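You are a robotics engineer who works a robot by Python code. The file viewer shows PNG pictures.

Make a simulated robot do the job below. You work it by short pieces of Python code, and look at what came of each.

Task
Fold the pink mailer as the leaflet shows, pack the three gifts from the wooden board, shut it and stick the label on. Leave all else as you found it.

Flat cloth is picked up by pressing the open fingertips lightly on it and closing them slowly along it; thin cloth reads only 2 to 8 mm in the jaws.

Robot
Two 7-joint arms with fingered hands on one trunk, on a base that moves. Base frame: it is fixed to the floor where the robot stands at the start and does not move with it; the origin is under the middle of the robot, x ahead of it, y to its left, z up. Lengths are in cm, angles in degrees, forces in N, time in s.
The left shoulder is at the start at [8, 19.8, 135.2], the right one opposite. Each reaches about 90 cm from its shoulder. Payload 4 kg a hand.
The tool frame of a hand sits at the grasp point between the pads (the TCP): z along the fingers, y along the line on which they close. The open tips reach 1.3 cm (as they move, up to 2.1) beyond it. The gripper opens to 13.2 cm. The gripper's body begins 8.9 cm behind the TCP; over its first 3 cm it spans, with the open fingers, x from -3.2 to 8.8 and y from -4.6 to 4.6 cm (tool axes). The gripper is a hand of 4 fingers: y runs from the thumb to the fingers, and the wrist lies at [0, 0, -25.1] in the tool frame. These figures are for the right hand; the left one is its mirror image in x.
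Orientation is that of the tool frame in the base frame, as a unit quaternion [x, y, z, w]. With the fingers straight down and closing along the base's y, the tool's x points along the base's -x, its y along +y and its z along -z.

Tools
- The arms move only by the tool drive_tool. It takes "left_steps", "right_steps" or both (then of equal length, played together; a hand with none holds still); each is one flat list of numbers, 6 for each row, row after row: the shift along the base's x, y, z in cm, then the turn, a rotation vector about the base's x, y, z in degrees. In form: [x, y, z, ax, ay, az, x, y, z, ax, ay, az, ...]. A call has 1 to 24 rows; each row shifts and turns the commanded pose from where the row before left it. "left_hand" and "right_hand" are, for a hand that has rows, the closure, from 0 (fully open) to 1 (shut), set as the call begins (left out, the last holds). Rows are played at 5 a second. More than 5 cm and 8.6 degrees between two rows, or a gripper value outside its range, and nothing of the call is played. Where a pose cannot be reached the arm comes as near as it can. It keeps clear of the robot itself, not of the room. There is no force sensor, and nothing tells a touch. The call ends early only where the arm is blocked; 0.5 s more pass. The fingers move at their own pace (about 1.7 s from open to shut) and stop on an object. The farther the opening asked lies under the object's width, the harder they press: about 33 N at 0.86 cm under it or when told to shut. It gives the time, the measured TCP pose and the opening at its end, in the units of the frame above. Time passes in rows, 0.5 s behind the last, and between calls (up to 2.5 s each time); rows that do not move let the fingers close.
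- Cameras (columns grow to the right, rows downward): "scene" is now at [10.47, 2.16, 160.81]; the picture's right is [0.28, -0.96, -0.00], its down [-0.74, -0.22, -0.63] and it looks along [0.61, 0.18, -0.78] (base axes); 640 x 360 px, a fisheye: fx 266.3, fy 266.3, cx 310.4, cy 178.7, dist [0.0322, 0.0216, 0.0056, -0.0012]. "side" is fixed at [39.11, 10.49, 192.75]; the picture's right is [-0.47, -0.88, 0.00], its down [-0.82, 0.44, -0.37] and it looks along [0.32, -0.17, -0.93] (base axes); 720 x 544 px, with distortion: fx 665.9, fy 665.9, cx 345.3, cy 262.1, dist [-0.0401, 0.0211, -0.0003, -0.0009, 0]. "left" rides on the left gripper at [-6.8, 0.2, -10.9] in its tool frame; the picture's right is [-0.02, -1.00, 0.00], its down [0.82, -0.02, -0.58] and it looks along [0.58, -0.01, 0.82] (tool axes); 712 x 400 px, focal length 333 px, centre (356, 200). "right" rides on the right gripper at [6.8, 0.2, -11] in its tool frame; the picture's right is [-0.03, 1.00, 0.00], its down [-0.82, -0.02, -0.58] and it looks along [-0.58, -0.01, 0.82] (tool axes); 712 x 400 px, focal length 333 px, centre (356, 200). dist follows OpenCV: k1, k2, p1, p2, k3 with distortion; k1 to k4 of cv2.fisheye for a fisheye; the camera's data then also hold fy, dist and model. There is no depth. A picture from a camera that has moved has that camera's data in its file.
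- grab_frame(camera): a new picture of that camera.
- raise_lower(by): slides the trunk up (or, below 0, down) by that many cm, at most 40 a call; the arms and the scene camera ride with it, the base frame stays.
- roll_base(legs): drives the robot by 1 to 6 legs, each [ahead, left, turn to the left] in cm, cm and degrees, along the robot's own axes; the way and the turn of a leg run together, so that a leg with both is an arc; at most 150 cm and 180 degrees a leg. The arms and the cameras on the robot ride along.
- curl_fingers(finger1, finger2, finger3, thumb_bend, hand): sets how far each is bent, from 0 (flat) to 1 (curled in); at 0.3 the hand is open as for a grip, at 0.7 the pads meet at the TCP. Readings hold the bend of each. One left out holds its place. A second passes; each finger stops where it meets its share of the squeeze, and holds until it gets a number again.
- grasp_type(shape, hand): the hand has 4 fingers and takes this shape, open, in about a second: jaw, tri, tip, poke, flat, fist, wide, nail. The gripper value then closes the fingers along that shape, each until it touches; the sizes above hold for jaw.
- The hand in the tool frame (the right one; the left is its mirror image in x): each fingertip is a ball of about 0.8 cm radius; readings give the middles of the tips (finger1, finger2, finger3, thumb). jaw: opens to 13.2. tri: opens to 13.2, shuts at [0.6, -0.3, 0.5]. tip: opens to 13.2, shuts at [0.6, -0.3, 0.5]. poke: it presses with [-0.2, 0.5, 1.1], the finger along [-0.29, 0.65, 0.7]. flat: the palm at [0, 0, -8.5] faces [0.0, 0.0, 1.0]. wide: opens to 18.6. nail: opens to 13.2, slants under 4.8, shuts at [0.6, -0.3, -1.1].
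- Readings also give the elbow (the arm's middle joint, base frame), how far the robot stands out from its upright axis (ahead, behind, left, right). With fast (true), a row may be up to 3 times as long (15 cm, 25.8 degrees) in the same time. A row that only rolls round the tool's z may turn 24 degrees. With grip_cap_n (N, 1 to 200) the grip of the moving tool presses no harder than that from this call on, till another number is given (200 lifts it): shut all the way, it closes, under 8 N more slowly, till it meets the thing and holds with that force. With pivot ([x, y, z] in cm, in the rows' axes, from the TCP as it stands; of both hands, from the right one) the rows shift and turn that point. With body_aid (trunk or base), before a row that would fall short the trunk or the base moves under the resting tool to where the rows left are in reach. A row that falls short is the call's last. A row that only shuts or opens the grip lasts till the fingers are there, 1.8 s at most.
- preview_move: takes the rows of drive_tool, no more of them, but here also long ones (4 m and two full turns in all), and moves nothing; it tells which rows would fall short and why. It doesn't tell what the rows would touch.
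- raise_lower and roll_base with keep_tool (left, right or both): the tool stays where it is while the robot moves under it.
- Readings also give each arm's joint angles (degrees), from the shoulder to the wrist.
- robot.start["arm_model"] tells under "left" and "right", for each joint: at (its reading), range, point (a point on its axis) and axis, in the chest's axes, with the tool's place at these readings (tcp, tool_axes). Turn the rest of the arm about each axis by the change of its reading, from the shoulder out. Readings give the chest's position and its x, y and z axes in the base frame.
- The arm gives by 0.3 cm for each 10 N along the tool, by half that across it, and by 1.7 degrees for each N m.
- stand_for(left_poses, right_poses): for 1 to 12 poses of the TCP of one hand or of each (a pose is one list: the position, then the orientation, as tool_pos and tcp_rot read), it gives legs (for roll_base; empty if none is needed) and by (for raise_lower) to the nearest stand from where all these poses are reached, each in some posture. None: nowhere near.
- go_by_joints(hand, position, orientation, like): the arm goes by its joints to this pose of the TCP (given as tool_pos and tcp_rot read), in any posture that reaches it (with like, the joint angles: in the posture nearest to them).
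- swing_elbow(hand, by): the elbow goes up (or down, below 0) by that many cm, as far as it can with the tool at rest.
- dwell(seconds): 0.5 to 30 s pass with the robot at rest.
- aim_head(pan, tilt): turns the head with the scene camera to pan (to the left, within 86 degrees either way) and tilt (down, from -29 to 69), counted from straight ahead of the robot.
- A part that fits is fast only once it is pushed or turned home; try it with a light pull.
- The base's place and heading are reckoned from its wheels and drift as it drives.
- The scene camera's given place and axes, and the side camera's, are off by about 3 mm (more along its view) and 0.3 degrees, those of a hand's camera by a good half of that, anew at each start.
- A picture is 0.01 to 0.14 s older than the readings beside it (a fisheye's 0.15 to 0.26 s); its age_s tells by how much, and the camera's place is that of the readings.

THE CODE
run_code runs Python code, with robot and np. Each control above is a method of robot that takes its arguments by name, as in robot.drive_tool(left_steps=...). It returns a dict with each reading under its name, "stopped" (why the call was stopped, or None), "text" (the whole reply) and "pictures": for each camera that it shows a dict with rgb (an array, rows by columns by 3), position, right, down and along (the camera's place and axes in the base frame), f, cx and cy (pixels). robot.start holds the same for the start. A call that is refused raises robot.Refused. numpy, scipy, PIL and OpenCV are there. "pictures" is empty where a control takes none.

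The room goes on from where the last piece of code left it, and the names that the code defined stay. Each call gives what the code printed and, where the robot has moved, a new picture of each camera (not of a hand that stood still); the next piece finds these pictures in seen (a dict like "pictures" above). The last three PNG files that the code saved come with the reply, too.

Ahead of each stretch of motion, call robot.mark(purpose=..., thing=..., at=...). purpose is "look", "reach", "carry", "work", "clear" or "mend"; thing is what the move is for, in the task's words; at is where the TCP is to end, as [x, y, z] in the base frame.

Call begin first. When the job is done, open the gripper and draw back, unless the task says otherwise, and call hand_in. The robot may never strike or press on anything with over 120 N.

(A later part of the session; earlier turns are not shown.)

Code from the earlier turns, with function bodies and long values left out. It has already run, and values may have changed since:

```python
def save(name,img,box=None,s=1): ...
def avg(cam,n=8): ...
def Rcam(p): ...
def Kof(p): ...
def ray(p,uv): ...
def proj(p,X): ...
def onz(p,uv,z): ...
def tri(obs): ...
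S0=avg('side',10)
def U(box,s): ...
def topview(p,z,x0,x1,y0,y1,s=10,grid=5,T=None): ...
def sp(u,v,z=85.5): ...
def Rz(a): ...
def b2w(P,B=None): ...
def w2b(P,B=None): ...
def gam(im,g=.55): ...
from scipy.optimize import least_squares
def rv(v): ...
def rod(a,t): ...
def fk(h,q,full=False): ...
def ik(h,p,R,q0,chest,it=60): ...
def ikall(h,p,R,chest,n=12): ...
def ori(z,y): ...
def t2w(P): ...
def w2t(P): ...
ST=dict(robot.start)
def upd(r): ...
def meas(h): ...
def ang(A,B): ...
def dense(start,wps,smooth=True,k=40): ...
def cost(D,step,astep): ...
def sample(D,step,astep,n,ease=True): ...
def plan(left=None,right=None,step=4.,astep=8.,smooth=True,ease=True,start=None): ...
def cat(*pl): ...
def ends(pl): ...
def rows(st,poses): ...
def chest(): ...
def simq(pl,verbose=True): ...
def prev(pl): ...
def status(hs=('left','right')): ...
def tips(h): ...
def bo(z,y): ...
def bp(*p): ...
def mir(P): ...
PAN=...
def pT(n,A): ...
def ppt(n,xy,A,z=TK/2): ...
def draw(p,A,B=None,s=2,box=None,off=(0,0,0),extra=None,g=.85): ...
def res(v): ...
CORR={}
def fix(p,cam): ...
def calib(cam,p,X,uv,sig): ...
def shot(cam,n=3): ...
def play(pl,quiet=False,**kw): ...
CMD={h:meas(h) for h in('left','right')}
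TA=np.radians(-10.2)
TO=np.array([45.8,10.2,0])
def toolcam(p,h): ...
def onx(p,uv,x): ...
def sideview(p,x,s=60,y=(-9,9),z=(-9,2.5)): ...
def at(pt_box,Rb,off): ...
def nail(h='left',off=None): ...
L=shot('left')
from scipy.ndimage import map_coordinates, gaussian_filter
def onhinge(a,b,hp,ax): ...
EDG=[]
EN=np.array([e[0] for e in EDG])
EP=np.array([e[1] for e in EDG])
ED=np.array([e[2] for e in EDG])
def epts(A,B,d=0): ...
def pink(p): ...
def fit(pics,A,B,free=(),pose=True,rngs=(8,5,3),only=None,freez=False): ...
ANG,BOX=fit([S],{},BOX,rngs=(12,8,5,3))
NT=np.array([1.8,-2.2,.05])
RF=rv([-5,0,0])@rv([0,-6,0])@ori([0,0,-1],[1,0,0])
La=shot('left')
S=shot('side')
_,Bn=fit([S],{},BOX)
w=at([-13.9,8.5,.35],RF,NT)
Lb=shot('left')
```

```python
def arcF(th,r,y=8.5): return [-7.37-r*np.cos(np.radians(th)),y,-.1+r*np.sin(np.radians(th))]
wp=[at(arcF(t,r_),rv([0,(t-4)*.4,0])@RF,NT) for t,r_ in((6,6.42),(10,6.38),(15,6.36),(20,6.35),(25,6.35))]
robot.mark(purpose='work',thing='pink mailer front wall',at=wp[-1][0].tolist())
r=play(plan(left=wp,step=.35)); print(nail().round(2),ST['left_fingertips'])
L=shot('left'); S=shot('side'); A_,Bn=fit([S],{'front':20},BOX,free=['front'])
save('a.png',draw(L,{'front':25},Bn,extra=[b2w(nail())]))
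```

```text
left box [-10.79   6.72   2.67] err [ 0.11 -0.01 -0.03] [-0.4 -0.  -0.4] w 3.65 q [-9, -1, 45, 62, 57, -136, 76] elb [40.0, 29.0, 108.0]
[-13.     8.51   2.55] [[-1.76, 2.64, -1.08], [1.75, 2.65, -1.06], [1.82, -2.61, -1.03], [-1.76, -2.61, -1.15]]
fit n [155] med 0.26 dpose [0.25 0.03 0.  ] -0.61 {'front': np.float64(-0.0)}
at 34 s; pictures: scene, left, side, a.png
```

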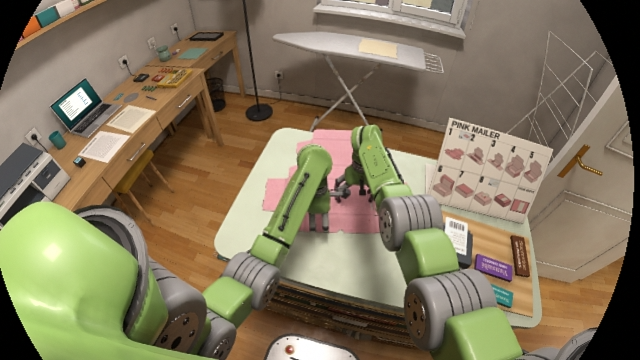

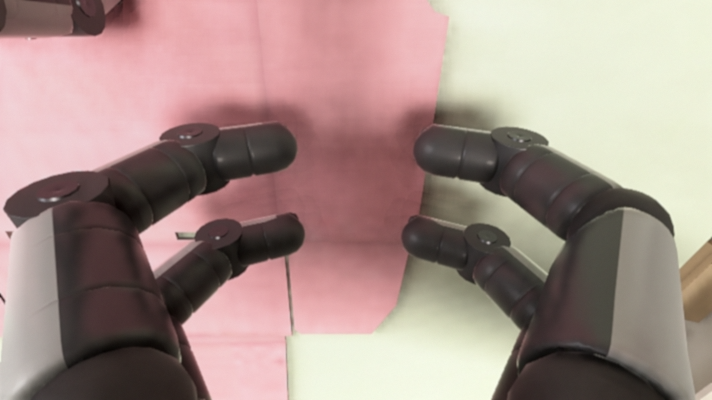

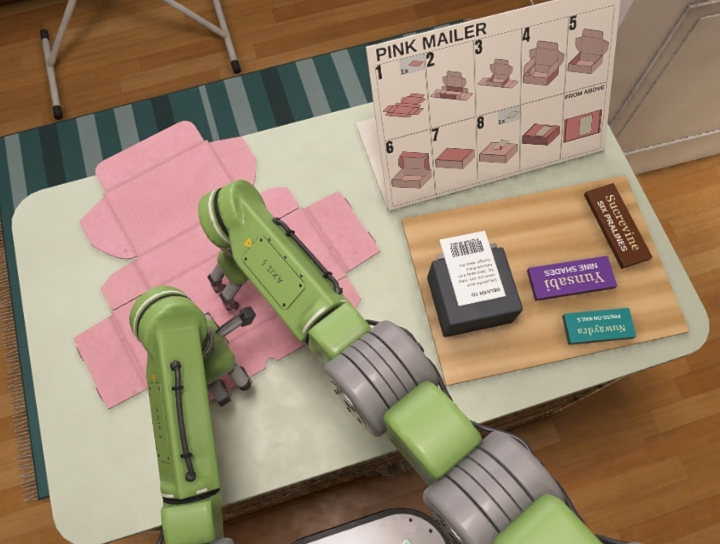

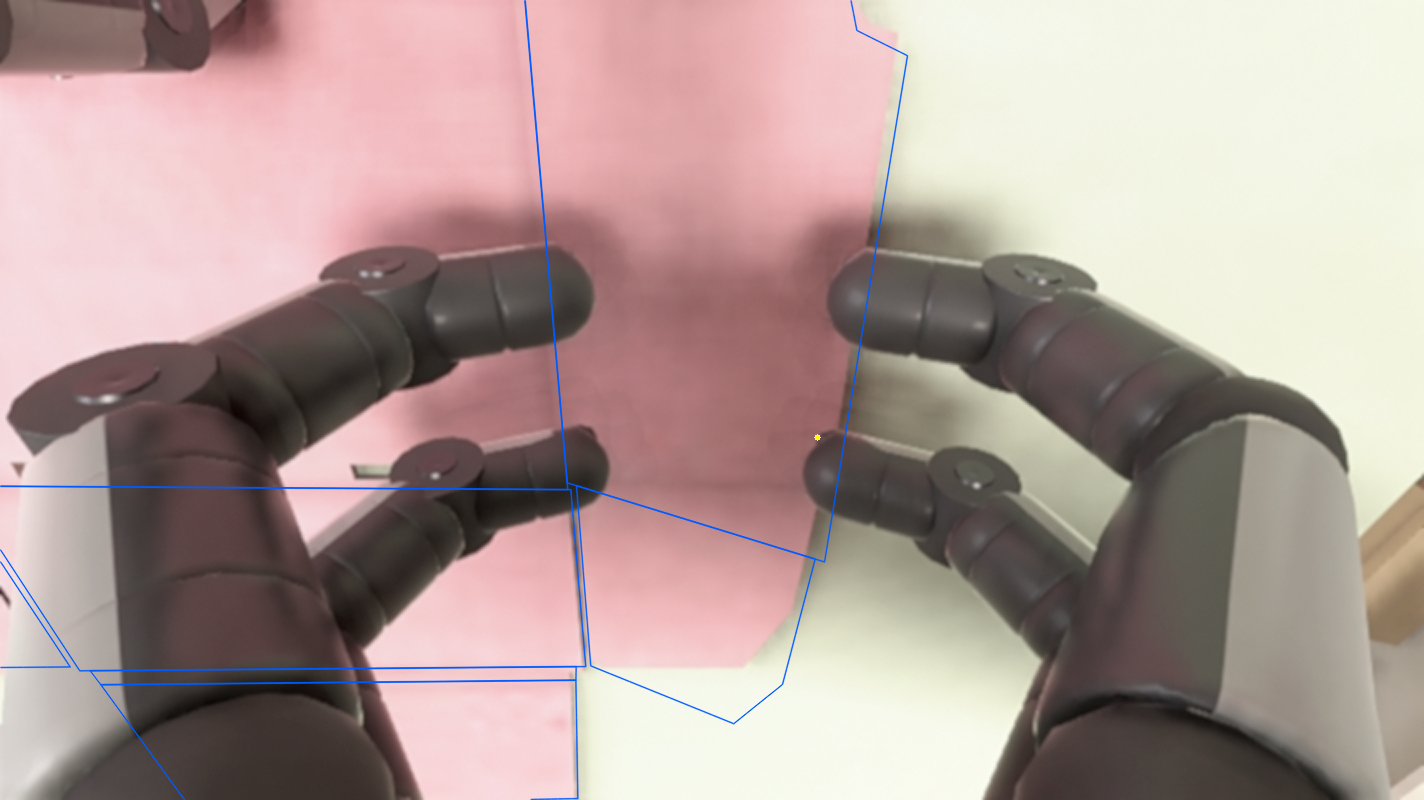

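```python
BOX=Bn
NTH=np.array([-1.8,-2.2,.05])
def RFf(psi,lam,tilt=-9): return rv([0,0,psi])@rv([-lam,0,0])@rv([0,tilt,0])@ori([0,0,-1],[1,0,0])
w1=at([-15.5,9.3,1.2],RFf(8,0),NT); w2=at([-15.5,9.3,-.35],RFf(8,0),NT); w3=at([-14.55,9.3,-.42],RFf(8,0),NT)
w4=at([-14.5,9.3,-.42],RFf(8,7),NT)
th=w2b(w4[0]+w4[1]@NTH); print(th)
w5=at(th+[.03,0,0],RFf(-4,7),NTH); print(w2b(w5[0]+w5[1]@NT))
robot.mark(purpose='mend',thing='pink mailer front wall',at=w5[0].tolist())
a=plan(left=[w1,w2],step=.9,astep=5,smooth=False); b=plan(left=[w3],step=.35,start=ends(a),ease=False); c=plan(left=[w4],astep=2.4,start=ends(b),ease=False); d=plan(left=[w5],astep=3,start=ends(c),ease=False)
pl=cat(a,b,c,d); simq(pl)
r=play(pl); print(nail().round(2),nail('left',NTH).round(2),ST['left_fingertips'])
Lb=shot('left'); S=shot('side'); A_,Bn=fit([S],{},BOX)
save('a.png',draw(Lb,{},Bn,s=4,box=(250,100,560,390),extra=[b2w(nail())],g=.8))
save('b.png',draw(Lb,None,Bn,s=10,box=(380,105,500,275),g=.6))
```

```text
[-14.00271139   5.76160766   0.01872964]
[-13.72345992   9.32606975  -0.42      ]
left n 16 ikerr 0.01 end [  -9.   -9.   39.   78.   44. -119.   61.] min [ -15.  -12.   39.   65.   37. -135.   61.] max [  -9.   -3.   45.   78.   54. -118.   80.]
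left box [-11.67   7.34   0.37] err [ 0.02 -0.1   0.18] [ 0.   0.  -0.3] w 3.68 q [-9, -10, 41, 77, 44, -119, 61] elb [35.0, 31.0, 105.0]
[-13.7    9.24  -0.24] [-13.96   5.67   0.2 ] [[-1.76, 2.64, -1.08], [1.75, 2.65, -1.06], [1.84, -2.8, -1.17], [-1.82, -2.74, -1.0]]
fit n [153] med 0.27 dpose [0.41 0.04 0.  ] -1.43 {}
at 38 s; pictures: scene, left, side, a.png, b.png
```

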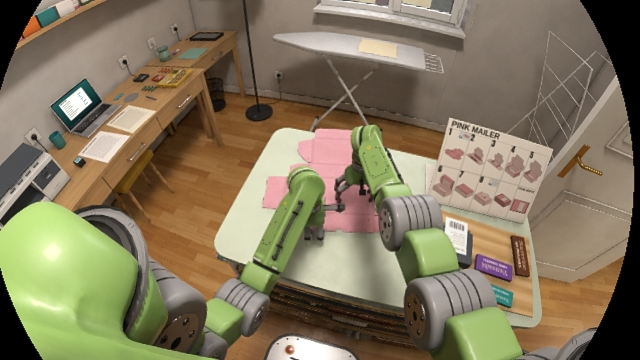

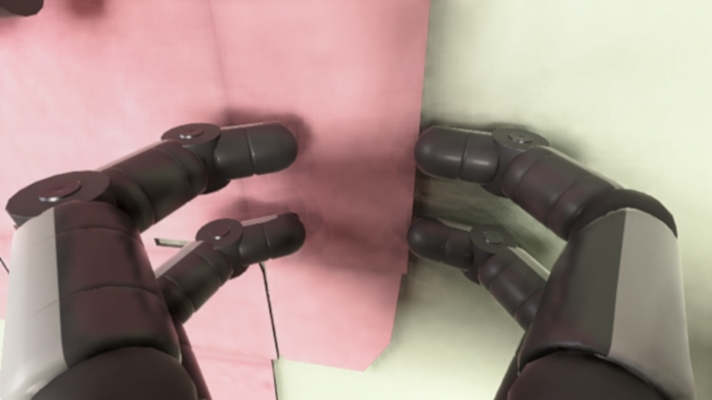

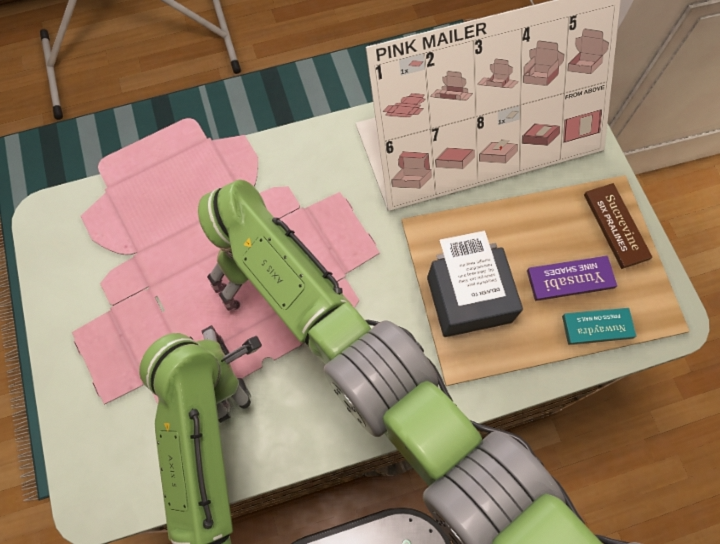

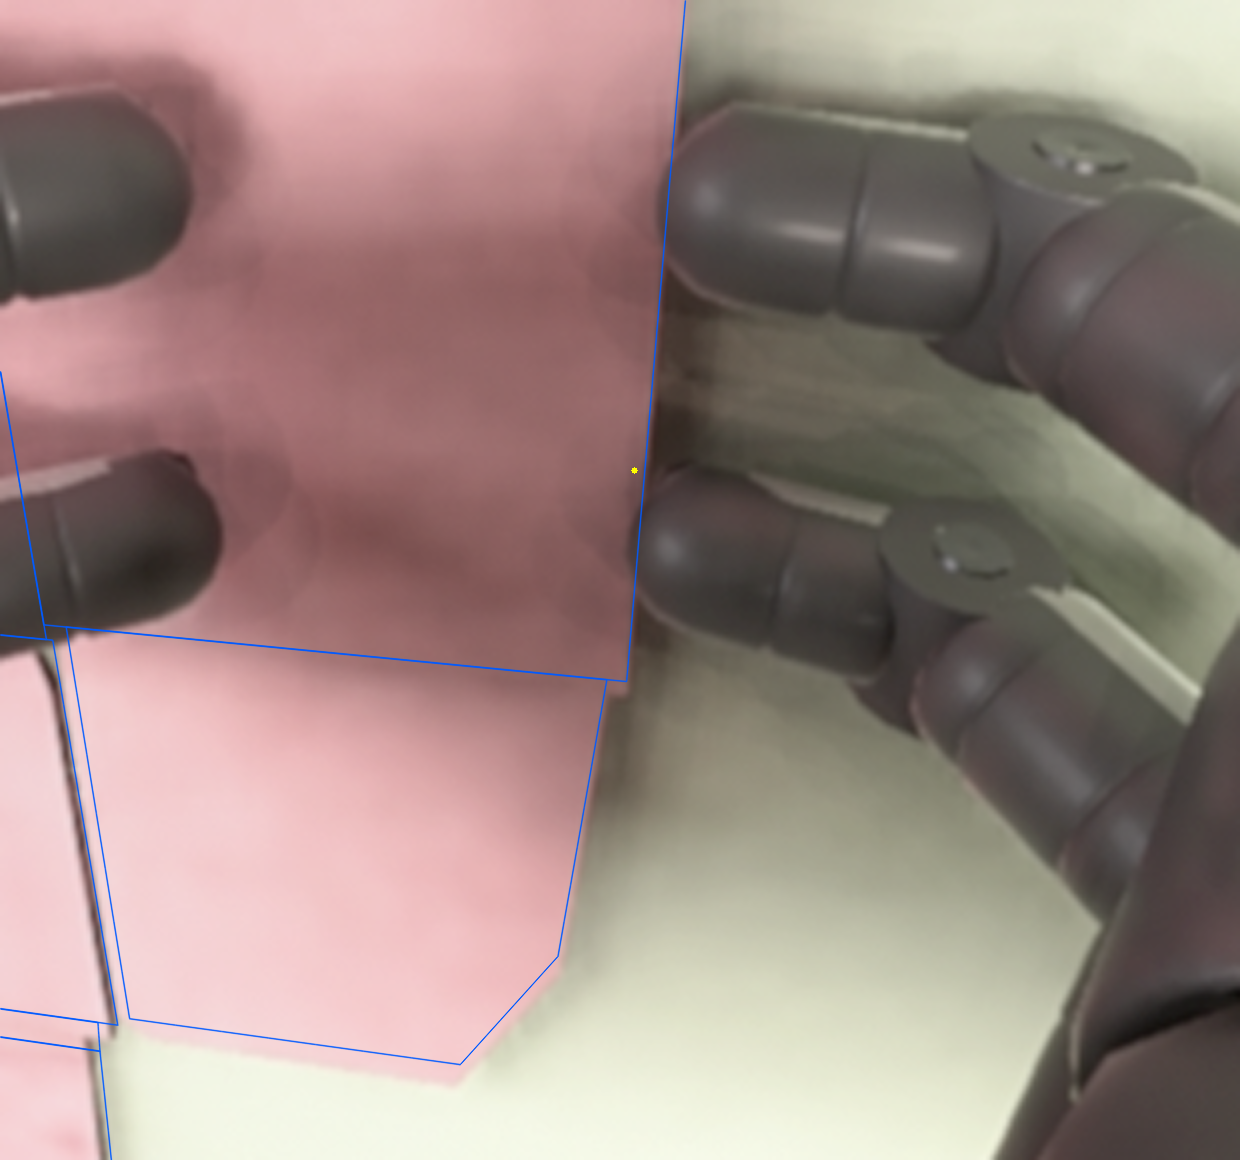

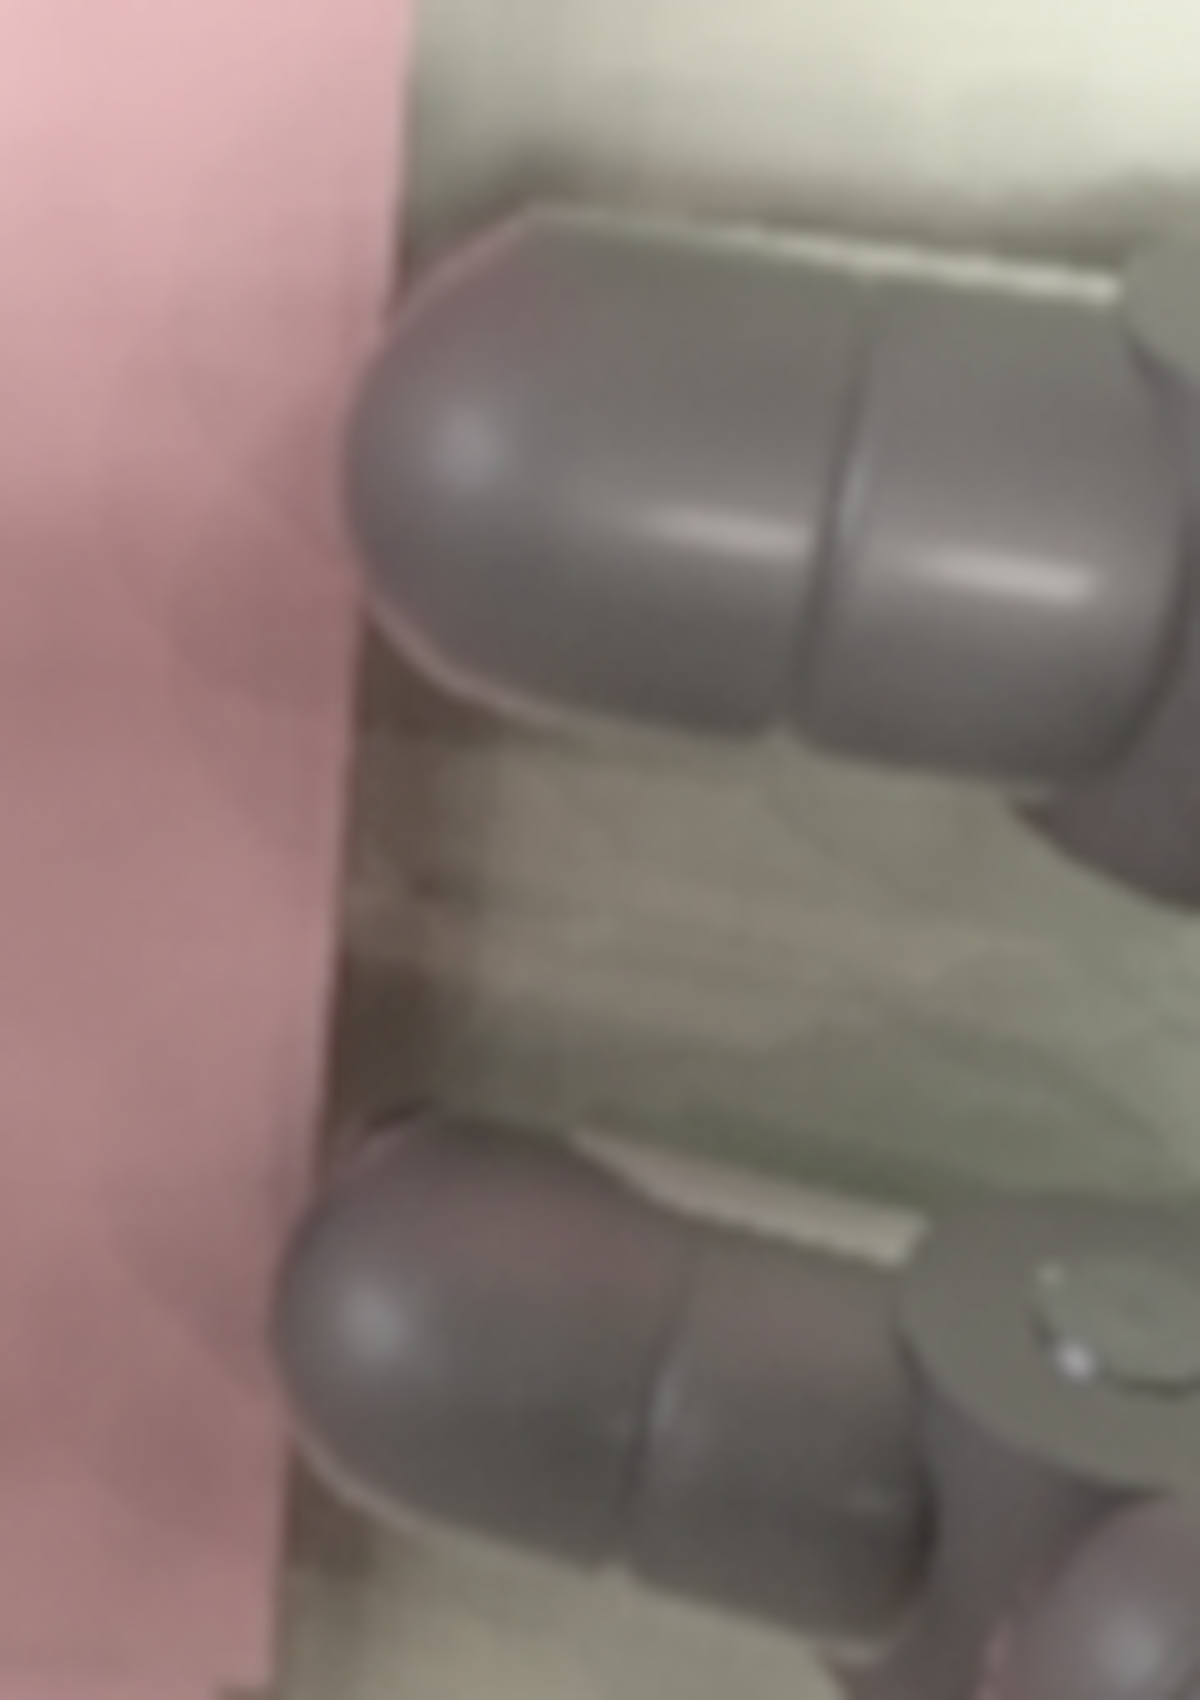

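```python
BOX=Bn
print(w2t(BOX[0]),np.degrees(BOX[1]-TA))
S0c=fix(S0,'side')
save('a.png',topview(S0c,86.0,-6,68,-70,50,11,T=t2w))
save('b.png',topview(S0c,86.0,-4,40,20,50,25,grid=2,T=t2w))
```

```text
[33.2692285   7.03907793 86.00005988] 12.878803673657401
at 38 s; pictures: a.png, b.png
```

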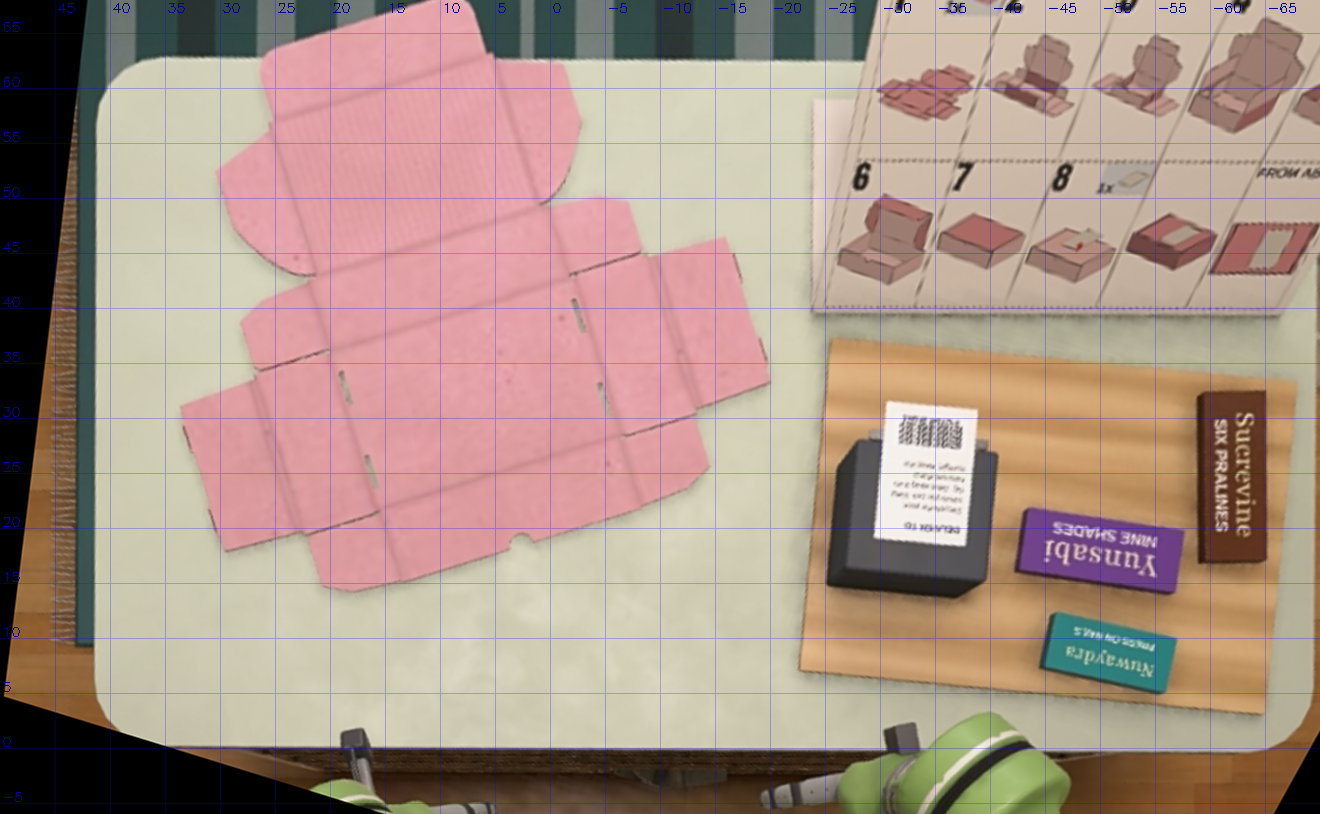

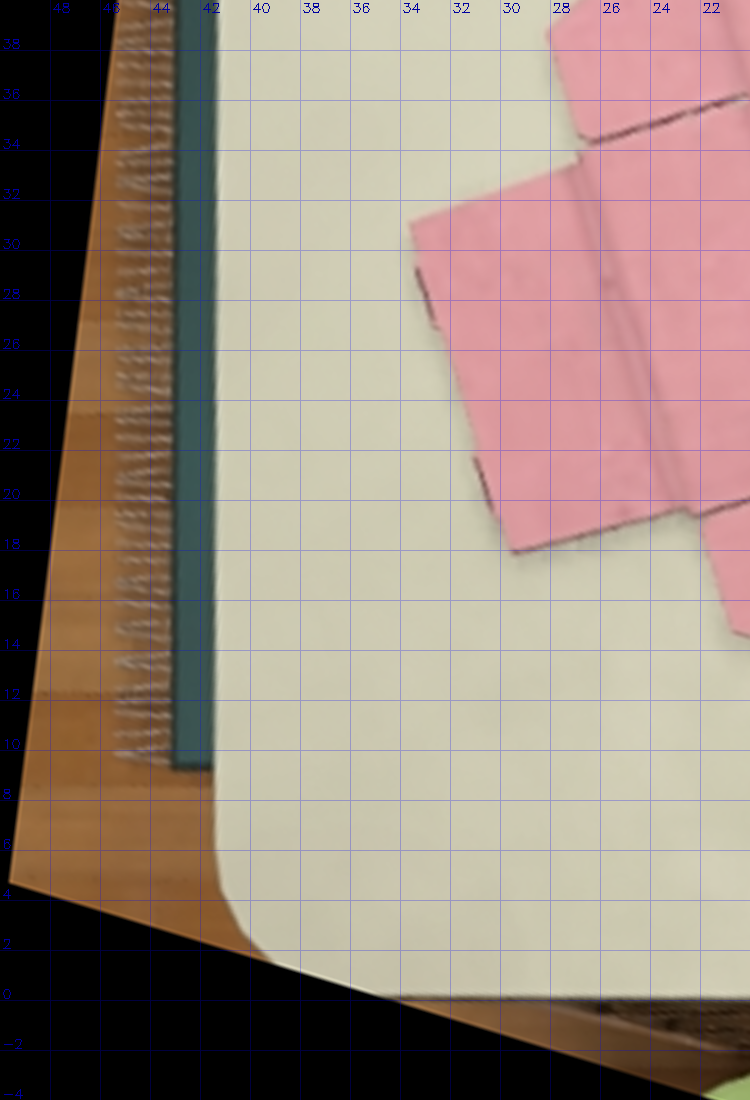

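```python
print(w2t([*ST['robot x, y, heading'][:2],0]))
BT=(t2w([11,28,86]),TA)
def atB(pt,Rb,off,B): R=Rz(B[1])@Rb; return (b2w(pt,B)-R@np.array(off,float),R)
BALL=np.array([1.8,-2.6,-1.1])
keys={'P0':atB([-16.5,8,-1.2],rv([0,-20,0])@ori([0,0,-1],[1,0,0]),BALL,BT),
'P1':atB([-12.8,8,-1],rv([0,-20,0])@ori([0,0,-1],[1,0,0]),BALL,BT),
'P1e':atB([-4.5,8,5],rv([0,-10,0])@ori([0,0,-1],[1,0,0]),BALL,BT),
'P2':atB([23.5,15,-1],rv([-25,0,0])@ori([0,0,-1],[0,-1,0]),BALL,BT),
'P3':atB([6,7,5],rv([-50,0,0])@ori([0,0,-1],[0,-1,0]),BALL,BT),
'P4':atB([0,28,-1],rv([-25,0,0])@ori([0,0,-1],[0,-1,0]),BALL,BT)}
for ru,rvv in((-31.3,25),(-35,25),(-31.3,20)):
  for cz in(135,142):
    ch=(t2w([ru,rvv,cz]),TA); q=np.array(ST['left_joint angles'],float); o=[]
    for k,(p,R) in keys.items():
        q2,e=ik('left',p,R,q,ch,300); o.append((k,round(e,1),q2.round().astype(int).tolist()))
        if e<.1:q=q2
    print(ru,rvv,cz); [print('   ',x) for x in o]
```

```text
[-30.73290874  -0.18525704   0.        ]
-31.3 25 135
    ('P0', np.float64(0.0), [-41, -51, 34, 115, 18, -100, 72])
    ('P1', np.float64(0.0), [-34, -46, 35, 112, 21, -102, 65])
    ('P1e', np.float64(0.0), [-20, -30, 51, 93, 45, -132, 67])
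    ('P2', np.float64(0.0), [6, 43, 4, 37, 59, -107, -64])
    ('P3', np.float64(0.0), [10, -8, 36, 75, 102, -134, -37])
    ('P4', np.float64(0.0), [30, -9, 31, 81, 88, -153, -48])
-31.3 25 142
    ('P0', np.float64(0.0), [-41, -46, 27, 107, 11, -86, 68])
    ('P1', np.float64(0.0), [-34, -41, 27, 103, 14, -87, 61])
    ('P1e', np.float64(0.0), [-20, -26, 39, 91, 35, -116, 59])
    ('P2', np.float64(1.4), [6, 54, -10, 24, 50, -86, -80])
    ('P3', np.float64(0.0), [10, -2, 23, 72, 93, -123, -52])
    ('P4', np.float64(0.0), [30, -3, 19, 77, 71, -132, -68])
-35 25 135
    ('P0', np.float64(0.0), [-34, -46, 35, 111, 20, -101, 65])
    ('P1', np.float64(0.0), [-28, -40, 36, 107, 23, -103, 60])
    ('P1e', np.float64(0.0), [-18, -23, 49, 87, 45, -131, 65])
    ('P2', np.float64(1.3), [6, 61, -9, 24, 53, -95, -73])
    ('P3', np.float64(0.0), [9, 2, 29, 71, 100, -132, -38])
    ('P4', np.float64(0.0), [28, 0, 25, 77, 85, -149, -49])
-35 25 142
    ('P0', np.float64(0.0), [-34, -41, 27, 103, 14, -87, 61])
    ('P1', np.float64(0.0), [-28, -35, 28, 99, 16, -88, 55])
    ('P1e', np.float64(0.0), [-18, -19, 37, 86, 35, -116, 56])
    ('P2', np.float64(25.1), [6, 62, -19, 9, 50, -86, -79])
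    ('P3', np.float64(0.0), [9, 6, 20, 65, 91, -121, -55])
    ('P4', np.float64(0.0), [28, 4, 17, 70, 68, -128, -69])
-31.3 20 135
    ('P0', np.float64(0.0), [-25, -55, 30, 121, 20, -93, 53])
    ('P1', np.float64(0.0), [-19, -49, 32, 116, 23, -97, 49])
    ('P1e', np.float64(0.0), [-11, -32, 49, 97, 46, -132, 59])
    ('P2', np.float64(0.0), [11, 48, 1, 34, 58, -107, -69])
    ('P3', np.float64(0.0), [17, -7, 38, 70, 108, -143, -35])
    ('P4', np.float64(0.0), [36, -1, 27, 78, 91, -158, -50])
-31.3 20 142
    ('P0', np.float64(0.0), [-25, -49, 24, 111, 14, -79, 49])
    ('P1', np.float64(0.0), [-19, -44, 25, 107, 17, -83, 44])
    ('P1e', np.float64(0.0), [-11, -28, 37, 95, 37, -116, 49])
    ('P2', np.float64(2.2), [11, 63, -15, 14, 49, -82, -88])
    ('P3', np.float64(0.0), [17, 0, 23, 69, 97, -131, -52])
    ('P4', np.float64(0.0), [36, 4, 15, 73, 71, -135, -73])
at 38 s; pictures: none, as the robot has not moved
```

```python
Rl=Rz(TA)@rv([0,-12,0])@ori([0,0,-1],[1,0,0])
pl_end=t2w([2,12,92])
robot.mark(purpose='clear',thing='pink mailer',at=pl_end.tolist())
c=w2b(CMD['left'][0]); cr=w2b(CMD['right'][0])
Rr=bo([0,0,-1],[0,1,0])
pl=plan(left=[(bp(c[0]-1.5,c[1],c[2]+.7),None),(bp(c[0]-5,c[1],c[2]+3.5),None),(pl_end,Rl)],right=[(bp(cr[0],cr[1],3.2),None),(bp(0,-7,3.6),Rr)],step=2.2,astep=4); simq(pl)
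r=play(pl)
if not r['stopped']:
    r=upd(robot.grasp_type(shape='wide',hand='right')); print(ST['right_fingertips'])
    robot.mark(purpose='reach',thing='pink mailer',at=bp(0,-7,3.6).tolist())
    r=upd(robot.roll_base(legs=[[0,22,0]],keep_tool='right')); print(r['text'])
```

```text
left n 10 ikerr 0.01 end [ -21.  -47.   50.  113.   44. -132.   67.] min [ -21.  -47.   42.   79.   44. -133.   62.] max [  -9.  -12.   52.  113.   49. -120.   71.]
right n 10 ikerr 0.02 end [-19.  64.   1.  16. 151.  97.  67.] min [-21.  54.   1.  16. 149.  94.  63.] max [-19.  64.  12.  17. 152. 101.  67.]
left box [-29.15  11.75   6.06] err [ 0.22 -0.06  0.06] [ 0.1 -0.1 -0.3] w 3.66 q [-21, -46, 49, 114, 45, -134, 69] elb [20.0, 37.0, 106.0]
right box [-0.06 -7.14  3.76] err [-0.06 -0.14  0.16] [0.  0.1 0.1] w 9.03 q [-19, 57, 10, 16, 149, 100, 65] elb [50.0, -0.0, 122.0]
[[1.8, 10.13, -1.2], [-1.81, 10.17, -1.22], [-1.85, -10.15, -1.27], [1.77, -10.0, -1.17]]
clock: 46.7
left_tool_pos: [53.75, 42.36, 92.07]
left_tcp_rot: [0.765, 0.636, 0.066, 0.08]
left_width: 3.66
left_shape: nail
left_bend: [0.63, 0.63, 0.63, 0.47]
left_fingertips: [[-1.76, 2.64, -1.08], [1.75, 2.65, -1.06], [1.75, -2.57, -1.12], [-1.82, -2.74, -1.0]]
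left_joint angles: [-20.8, -45.9, 48.5, 114.4, 45.2, -133.8, 68.4]
left_elbow: [24.03, 58.28, 105.95]
right_tool_pos: [79.83, 3.34, 89.76]
right_tcp_rot: [-0.024, 1.0, 0.0, -0.001]
right_width: 18.53
right_shape: wide
right_bend: [0.02, 0.02, 0.02, 0.0]
right_fingertips: [[1.81, 10.17, -1.34], [-1.82, 10.18, -1.15], [-1.84, -10.15, -1.11], [1.81, -10.14, -1.42]]
right_joint angles: [2.1, 36.5, 33.3, 20.7, 144.5, 110.1, 39.5]
right_elbow: [49.92, 9.62, 118.55]
trunk travel left (down, up): [-75.3, 8.7]
robot x, y, heading: [18.72, 36.43, -10.1]
stands out: [71.7, 27.5, 31.3, 33.1]
chest position: [19.23, 36.27, 134.18]
chest axes: [[0.9844, -0.1762, -0.002], [0.1762, 0.9844, -0.0006], [0.002, 0.0003, 1.0]]
head pan, tilt: [16.3, 50.8]
at 47 s; pictures: scene, right, left, side
```

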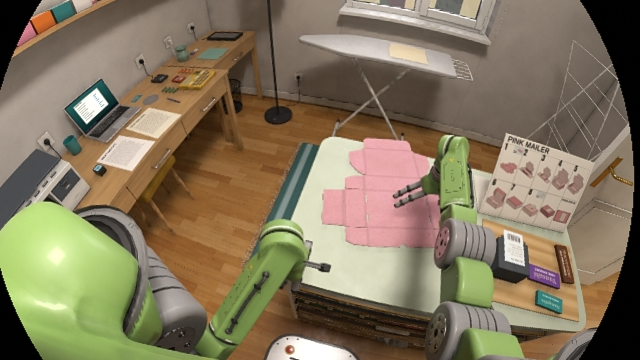

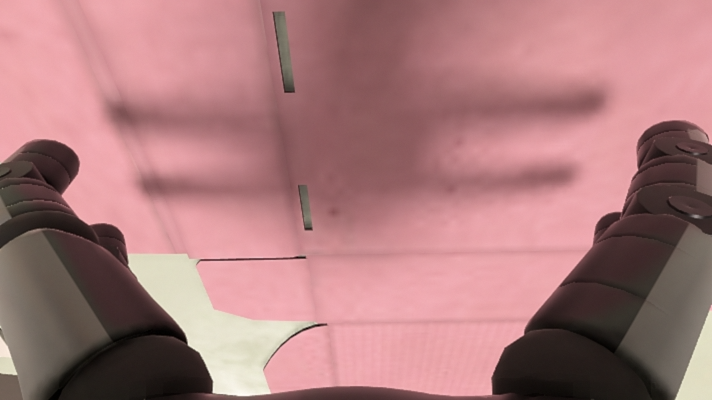

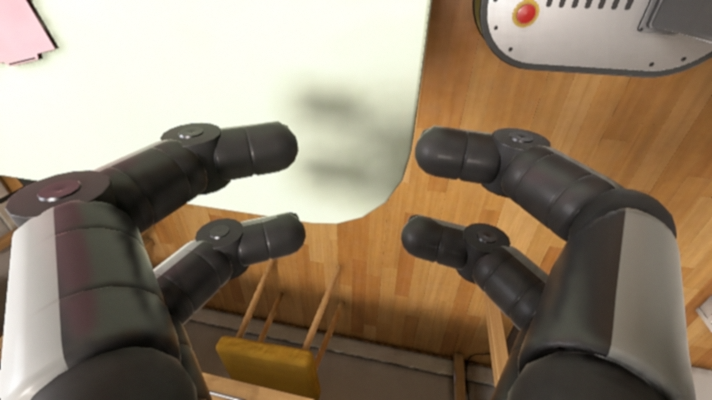

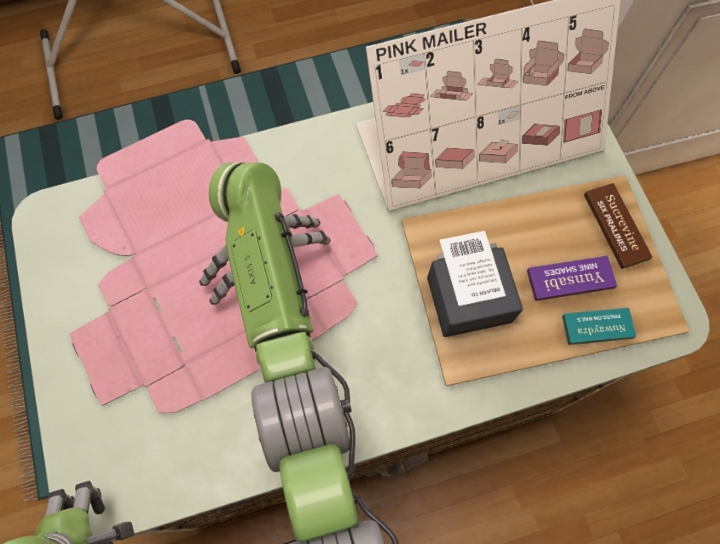

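```python
CMD={h:meas(h) for h in CMD}
S=shot('side',4); _,Bs=fit([S],{},BOX)
R5=shot('right',4); L5=shot('left',3); C=shot('scene',6)
_,Bh=fit([R5],{},Bs,freez=True)
_,Bc=fit([C],{},Bs,rngs=(5,3,2))
save('a.png',draw(R5,{},Bs)); 
edge=t2w([[0,v,86] for v in range(16,36,2)]+[[u,41.4,86] for u in range(6,60,2)])
save('b.png',draw(L5,{},Bs,extra=edge))
print(w2b(onz(R5,[(273.5,12),(284,12),(284.5,92.5),(294.5,92.5),(298.5,185),(306.5,185),(305,230),(313,230)],86.2),Bs).round(2))
```

```text
fit n [171] med 0.26 dpose [-0.14  0.45  0.  ] -0.3 {}
fit n [31] med 0.16 dpose [-0.22 -0.36 -0.2 ] 0.42 {}
fit n [137] med 0.68 dpose [0.15 0.16 0.  ] 0.24 {}
[[ -5.67 -11.47   0.2 ]
 [ -5.66 -11.07   0.2 ]
 [ -2.62 -11.49   0.2 ]
 [ -2.61 -11.06   0.2 ]
 [  2.13 -11.44   0.2 ]
 [  2.13 -11.03   0.2 ]
 [  5.15 -11.43   0.2 ]
 [  5.16 -10.98   0.2 ]]
at 47 s; pictures: a.png, b.png
```

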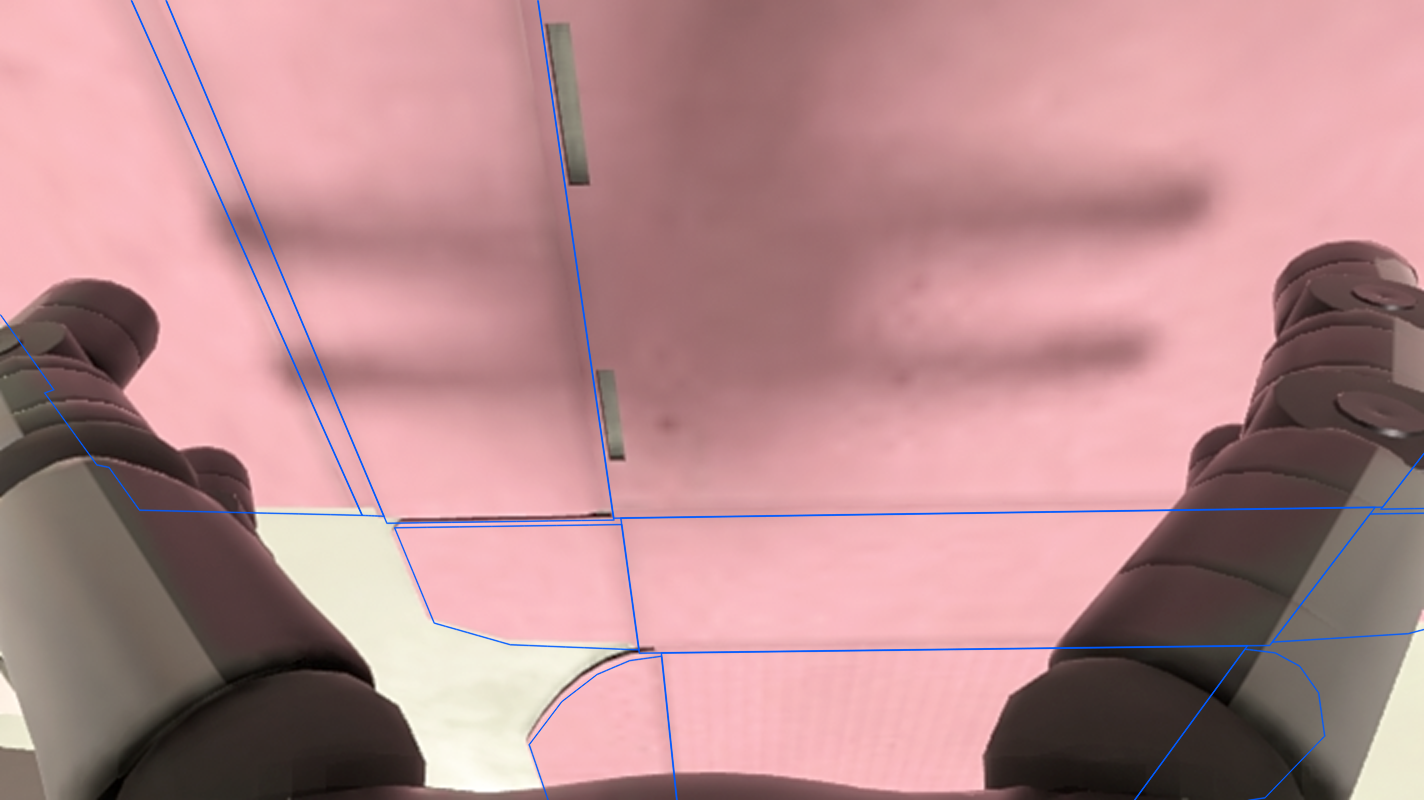

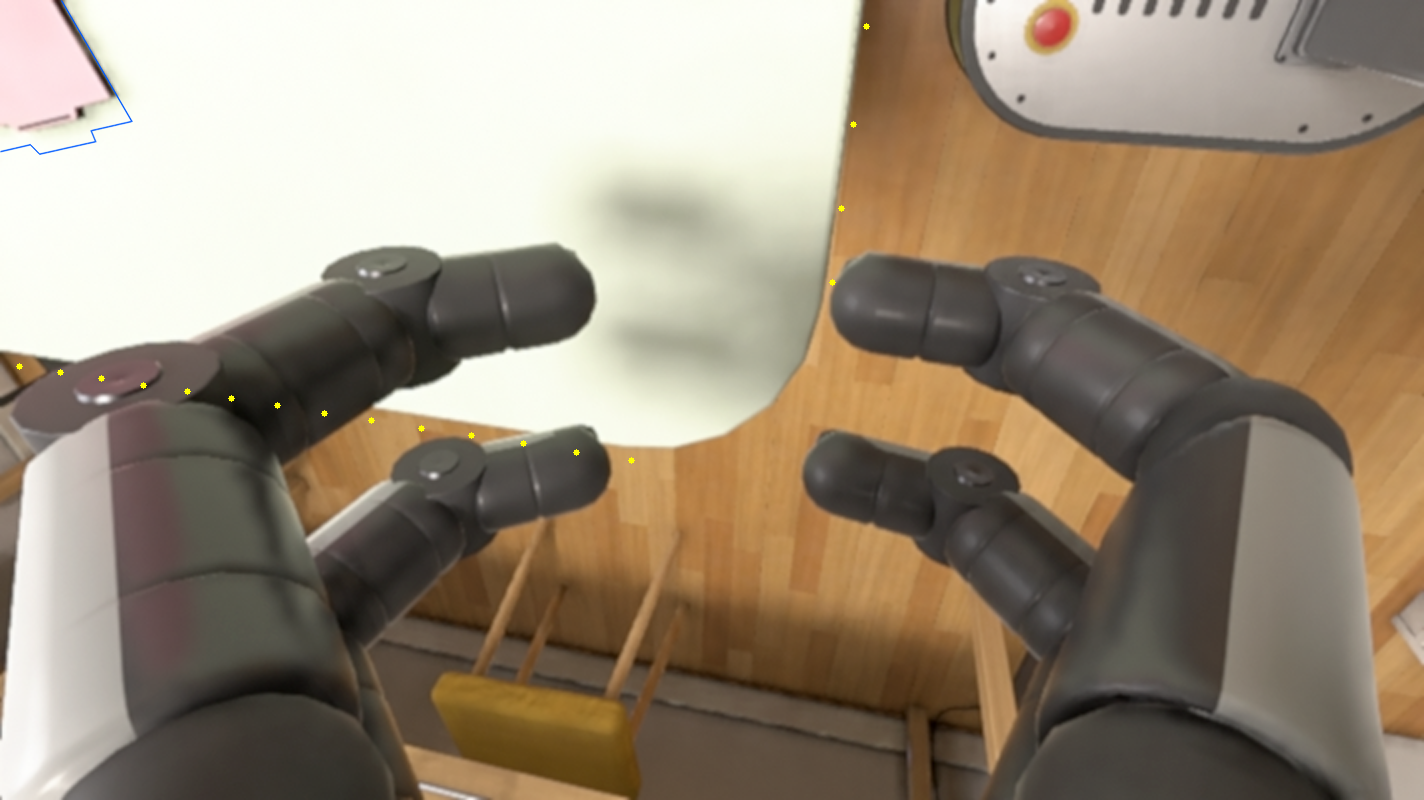

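```python
dw=Rz(BOX[1])@np.array([-.15,-.45,-.15]); CORR['side'][:3]+=dw; TO=TO+dw*[1,1,0]
BOX=(Bs[0]+dw,Bs[1]); print(BOX)
hp=np.array([1,-8,-.75]); hR=ori([0,0,-1],[0,1,0])
robot.mark(purpose='reach',thing='pink mailer',at=b2w(hp).tolist())
r=play(plan(right=[(bp(1,-8,1.2),Rz(BOX[1])@hR),(b2w(hp),None)],step=1.2)); print(w2b(tips('right')).round(2))
BT=(t2w([11,28,BOX[0][2]]),TA)
def Bmix(t): return (BOX[0]*(1-t)+BT[0]*t,BOX[1]*(1-t)+BT[1]*t)
B1=Bmix(.12)
robot.mark(purpose='carry',thing='pink mailer',at=b2w(hp,BT).tolist())
r=play(plan(right=[(b2w(hp,B1),Rz(B1[1])@hR)],step=1.2))
S=shot('side'); _,Bn=fit([S],{},B1)
save('a.png',draw(S,{},B1,s=3,box=(30,110,410,460)))
```

```text
(array([79.50312853, 11.2248168 , 85.85008162]), np.float64(0.04146904870271845))
right box [ 0.93 -8.1  -0.28] err [-0.07 -0.1   0.47] [ 0.2 -0.6 -0.1] w 18.54 q [2, 46, 17, 19, 150, 98, 46] elb [52.0, 9.0, 119.0]
[[ -0.87   2.16   1.06]
 [  2.71   2.21   1.1 ]
 [  2.63 -18.41   1.03]
 [ -0.91 -18.24   1.08]]
right box [-0.98 -5.28 -0.23] err [ 0.27 -0.24  0.52] [ 0.2 -0.8 -0.3] w 18.57 q [0, 32, 30, 26, 147, 106, 46] elb [49.0, 11.0, 115.0]
fit n [178] med 0.28 dpose [ 0.75 -0.75  0.  ] -0.24 {}
at 50 s; pictures: scene, right, side, a.png
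```

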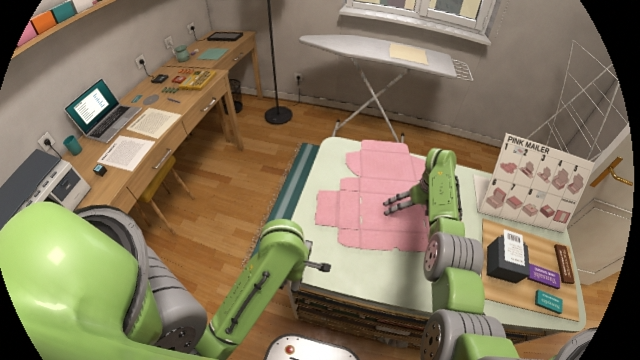

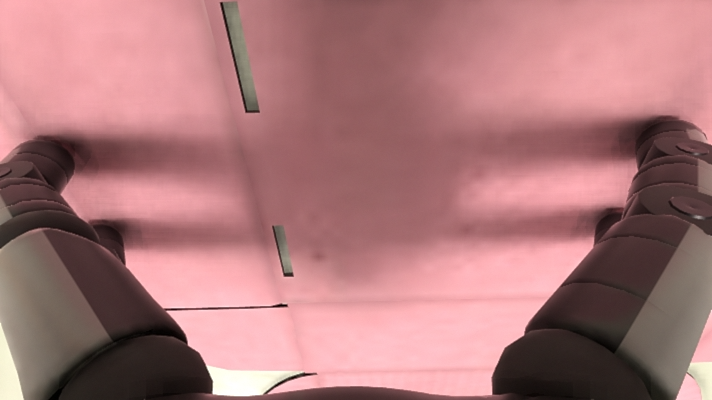

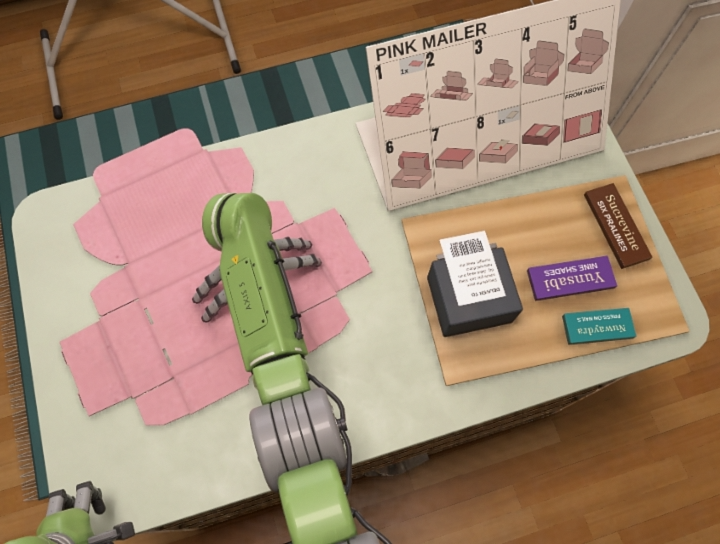

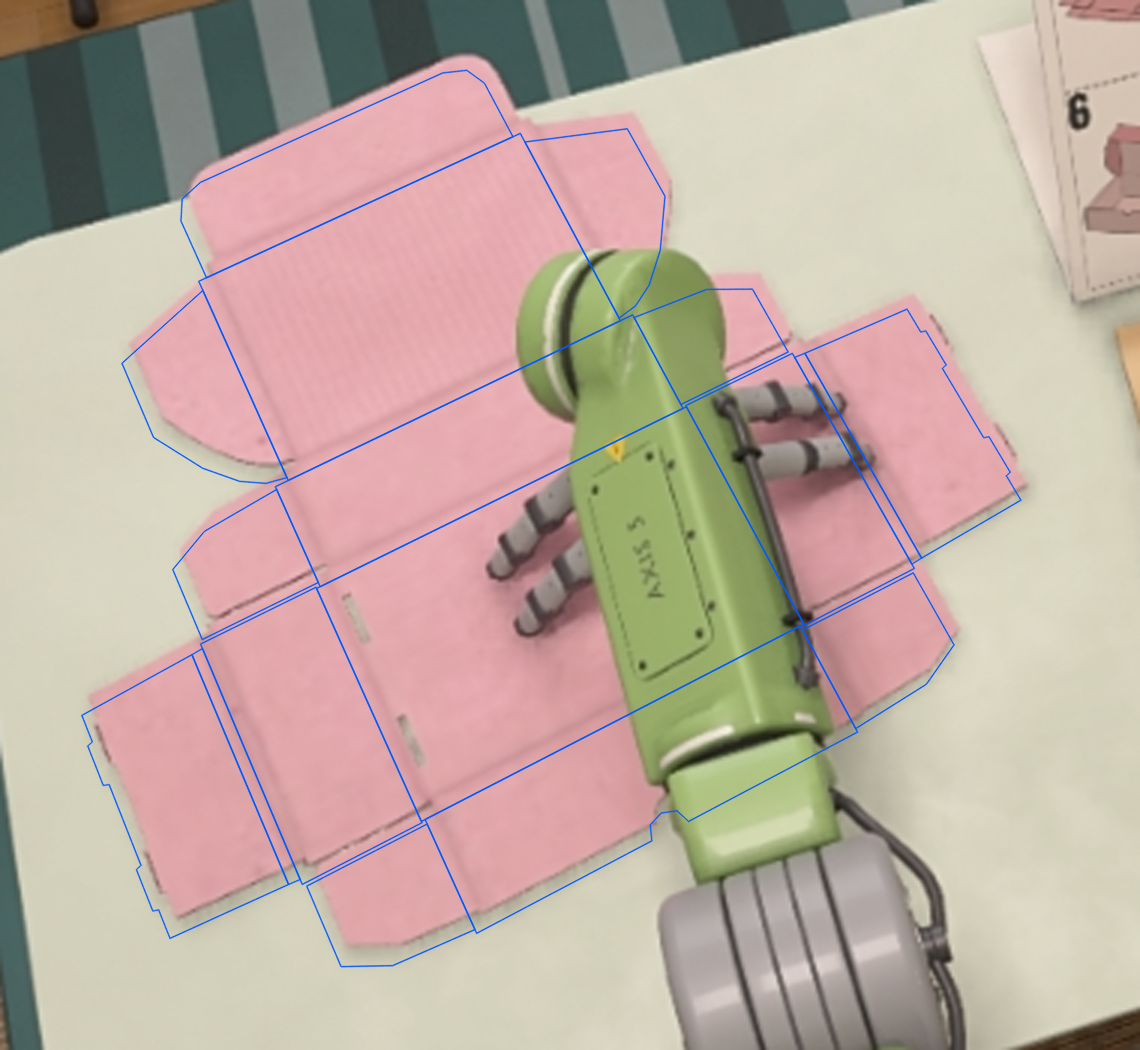

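```python
BOX=Bn
hp=w2b(CMD['right'][0]); hR=Rz(-BOX[1])@CMD['right'][1]; print(hp)
Rl=Rz(TA)@rv([0,-18,0])@ori([0,0,-1],[1,0,0])
robot.mark(purpose='carry',thing='pink mailer',at=b2w(hp,BT).tolist())
pl=plan(right=[(b2w(hp,BT),Rz(BT[1])@hR)],left=[(t2w([-4,35.5,90.5]),Rl)],step=2,astep=4); simq(pl)
r=play(pl)
S=shot('side'); _,Bn=fit([S],{},BT,rngs=(20,14,8,5,3)); print(w2t(Bn[0]),np.degrees(Bn[1]-TA))
save('a.png',draw(S,{},Bn,s=3,box=(0,180,380,544)))
```

```text
[ 0.28398542 -7.24999399 -0.75002428]
left n 16 ikerr 0.02 end [ -26.  -57.   33.  132.   29. -112.   62.] min [ -26.  -57.   33.  114.   29. -134.   62.] max [ -21.  -46.   48.  132.   45. -112.   68.]
right n 16 ikerr 0.01 end [-29. -18.  59.  59. 136. 126.  75.] min [-29. -18.  31.  26. 136. 107.  47.] max [ -1.  30.  59.  59. 146. 126.  75.]
left box [-29.62  32.5    4.58] err [ 0.1   0.17 -0.07] [ 0.1 -0.1 -0.2] w 3.66 q [-26, -55, 31, 134, 30, -114, 62] elb [16.0, 65.0, 108.0]
right box [-17.34  14.97  -0.2 ] err [ 0.14 -0.01  0.55] [ 0.2 -0.4  0.2] w 18.55 q [-29, -20, 63, 58, 136, 125, 74] elb [31.0, 18.0, 108.0]
fit n [23] med 1.07 dpose [-2.61  1.71 -0.  ] -3.53 {}
[ 8.39057034 29.71453402 85.85008105] -3.5267031984693813
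at 54 s; pictures: scene, right, left, side, a.png
```

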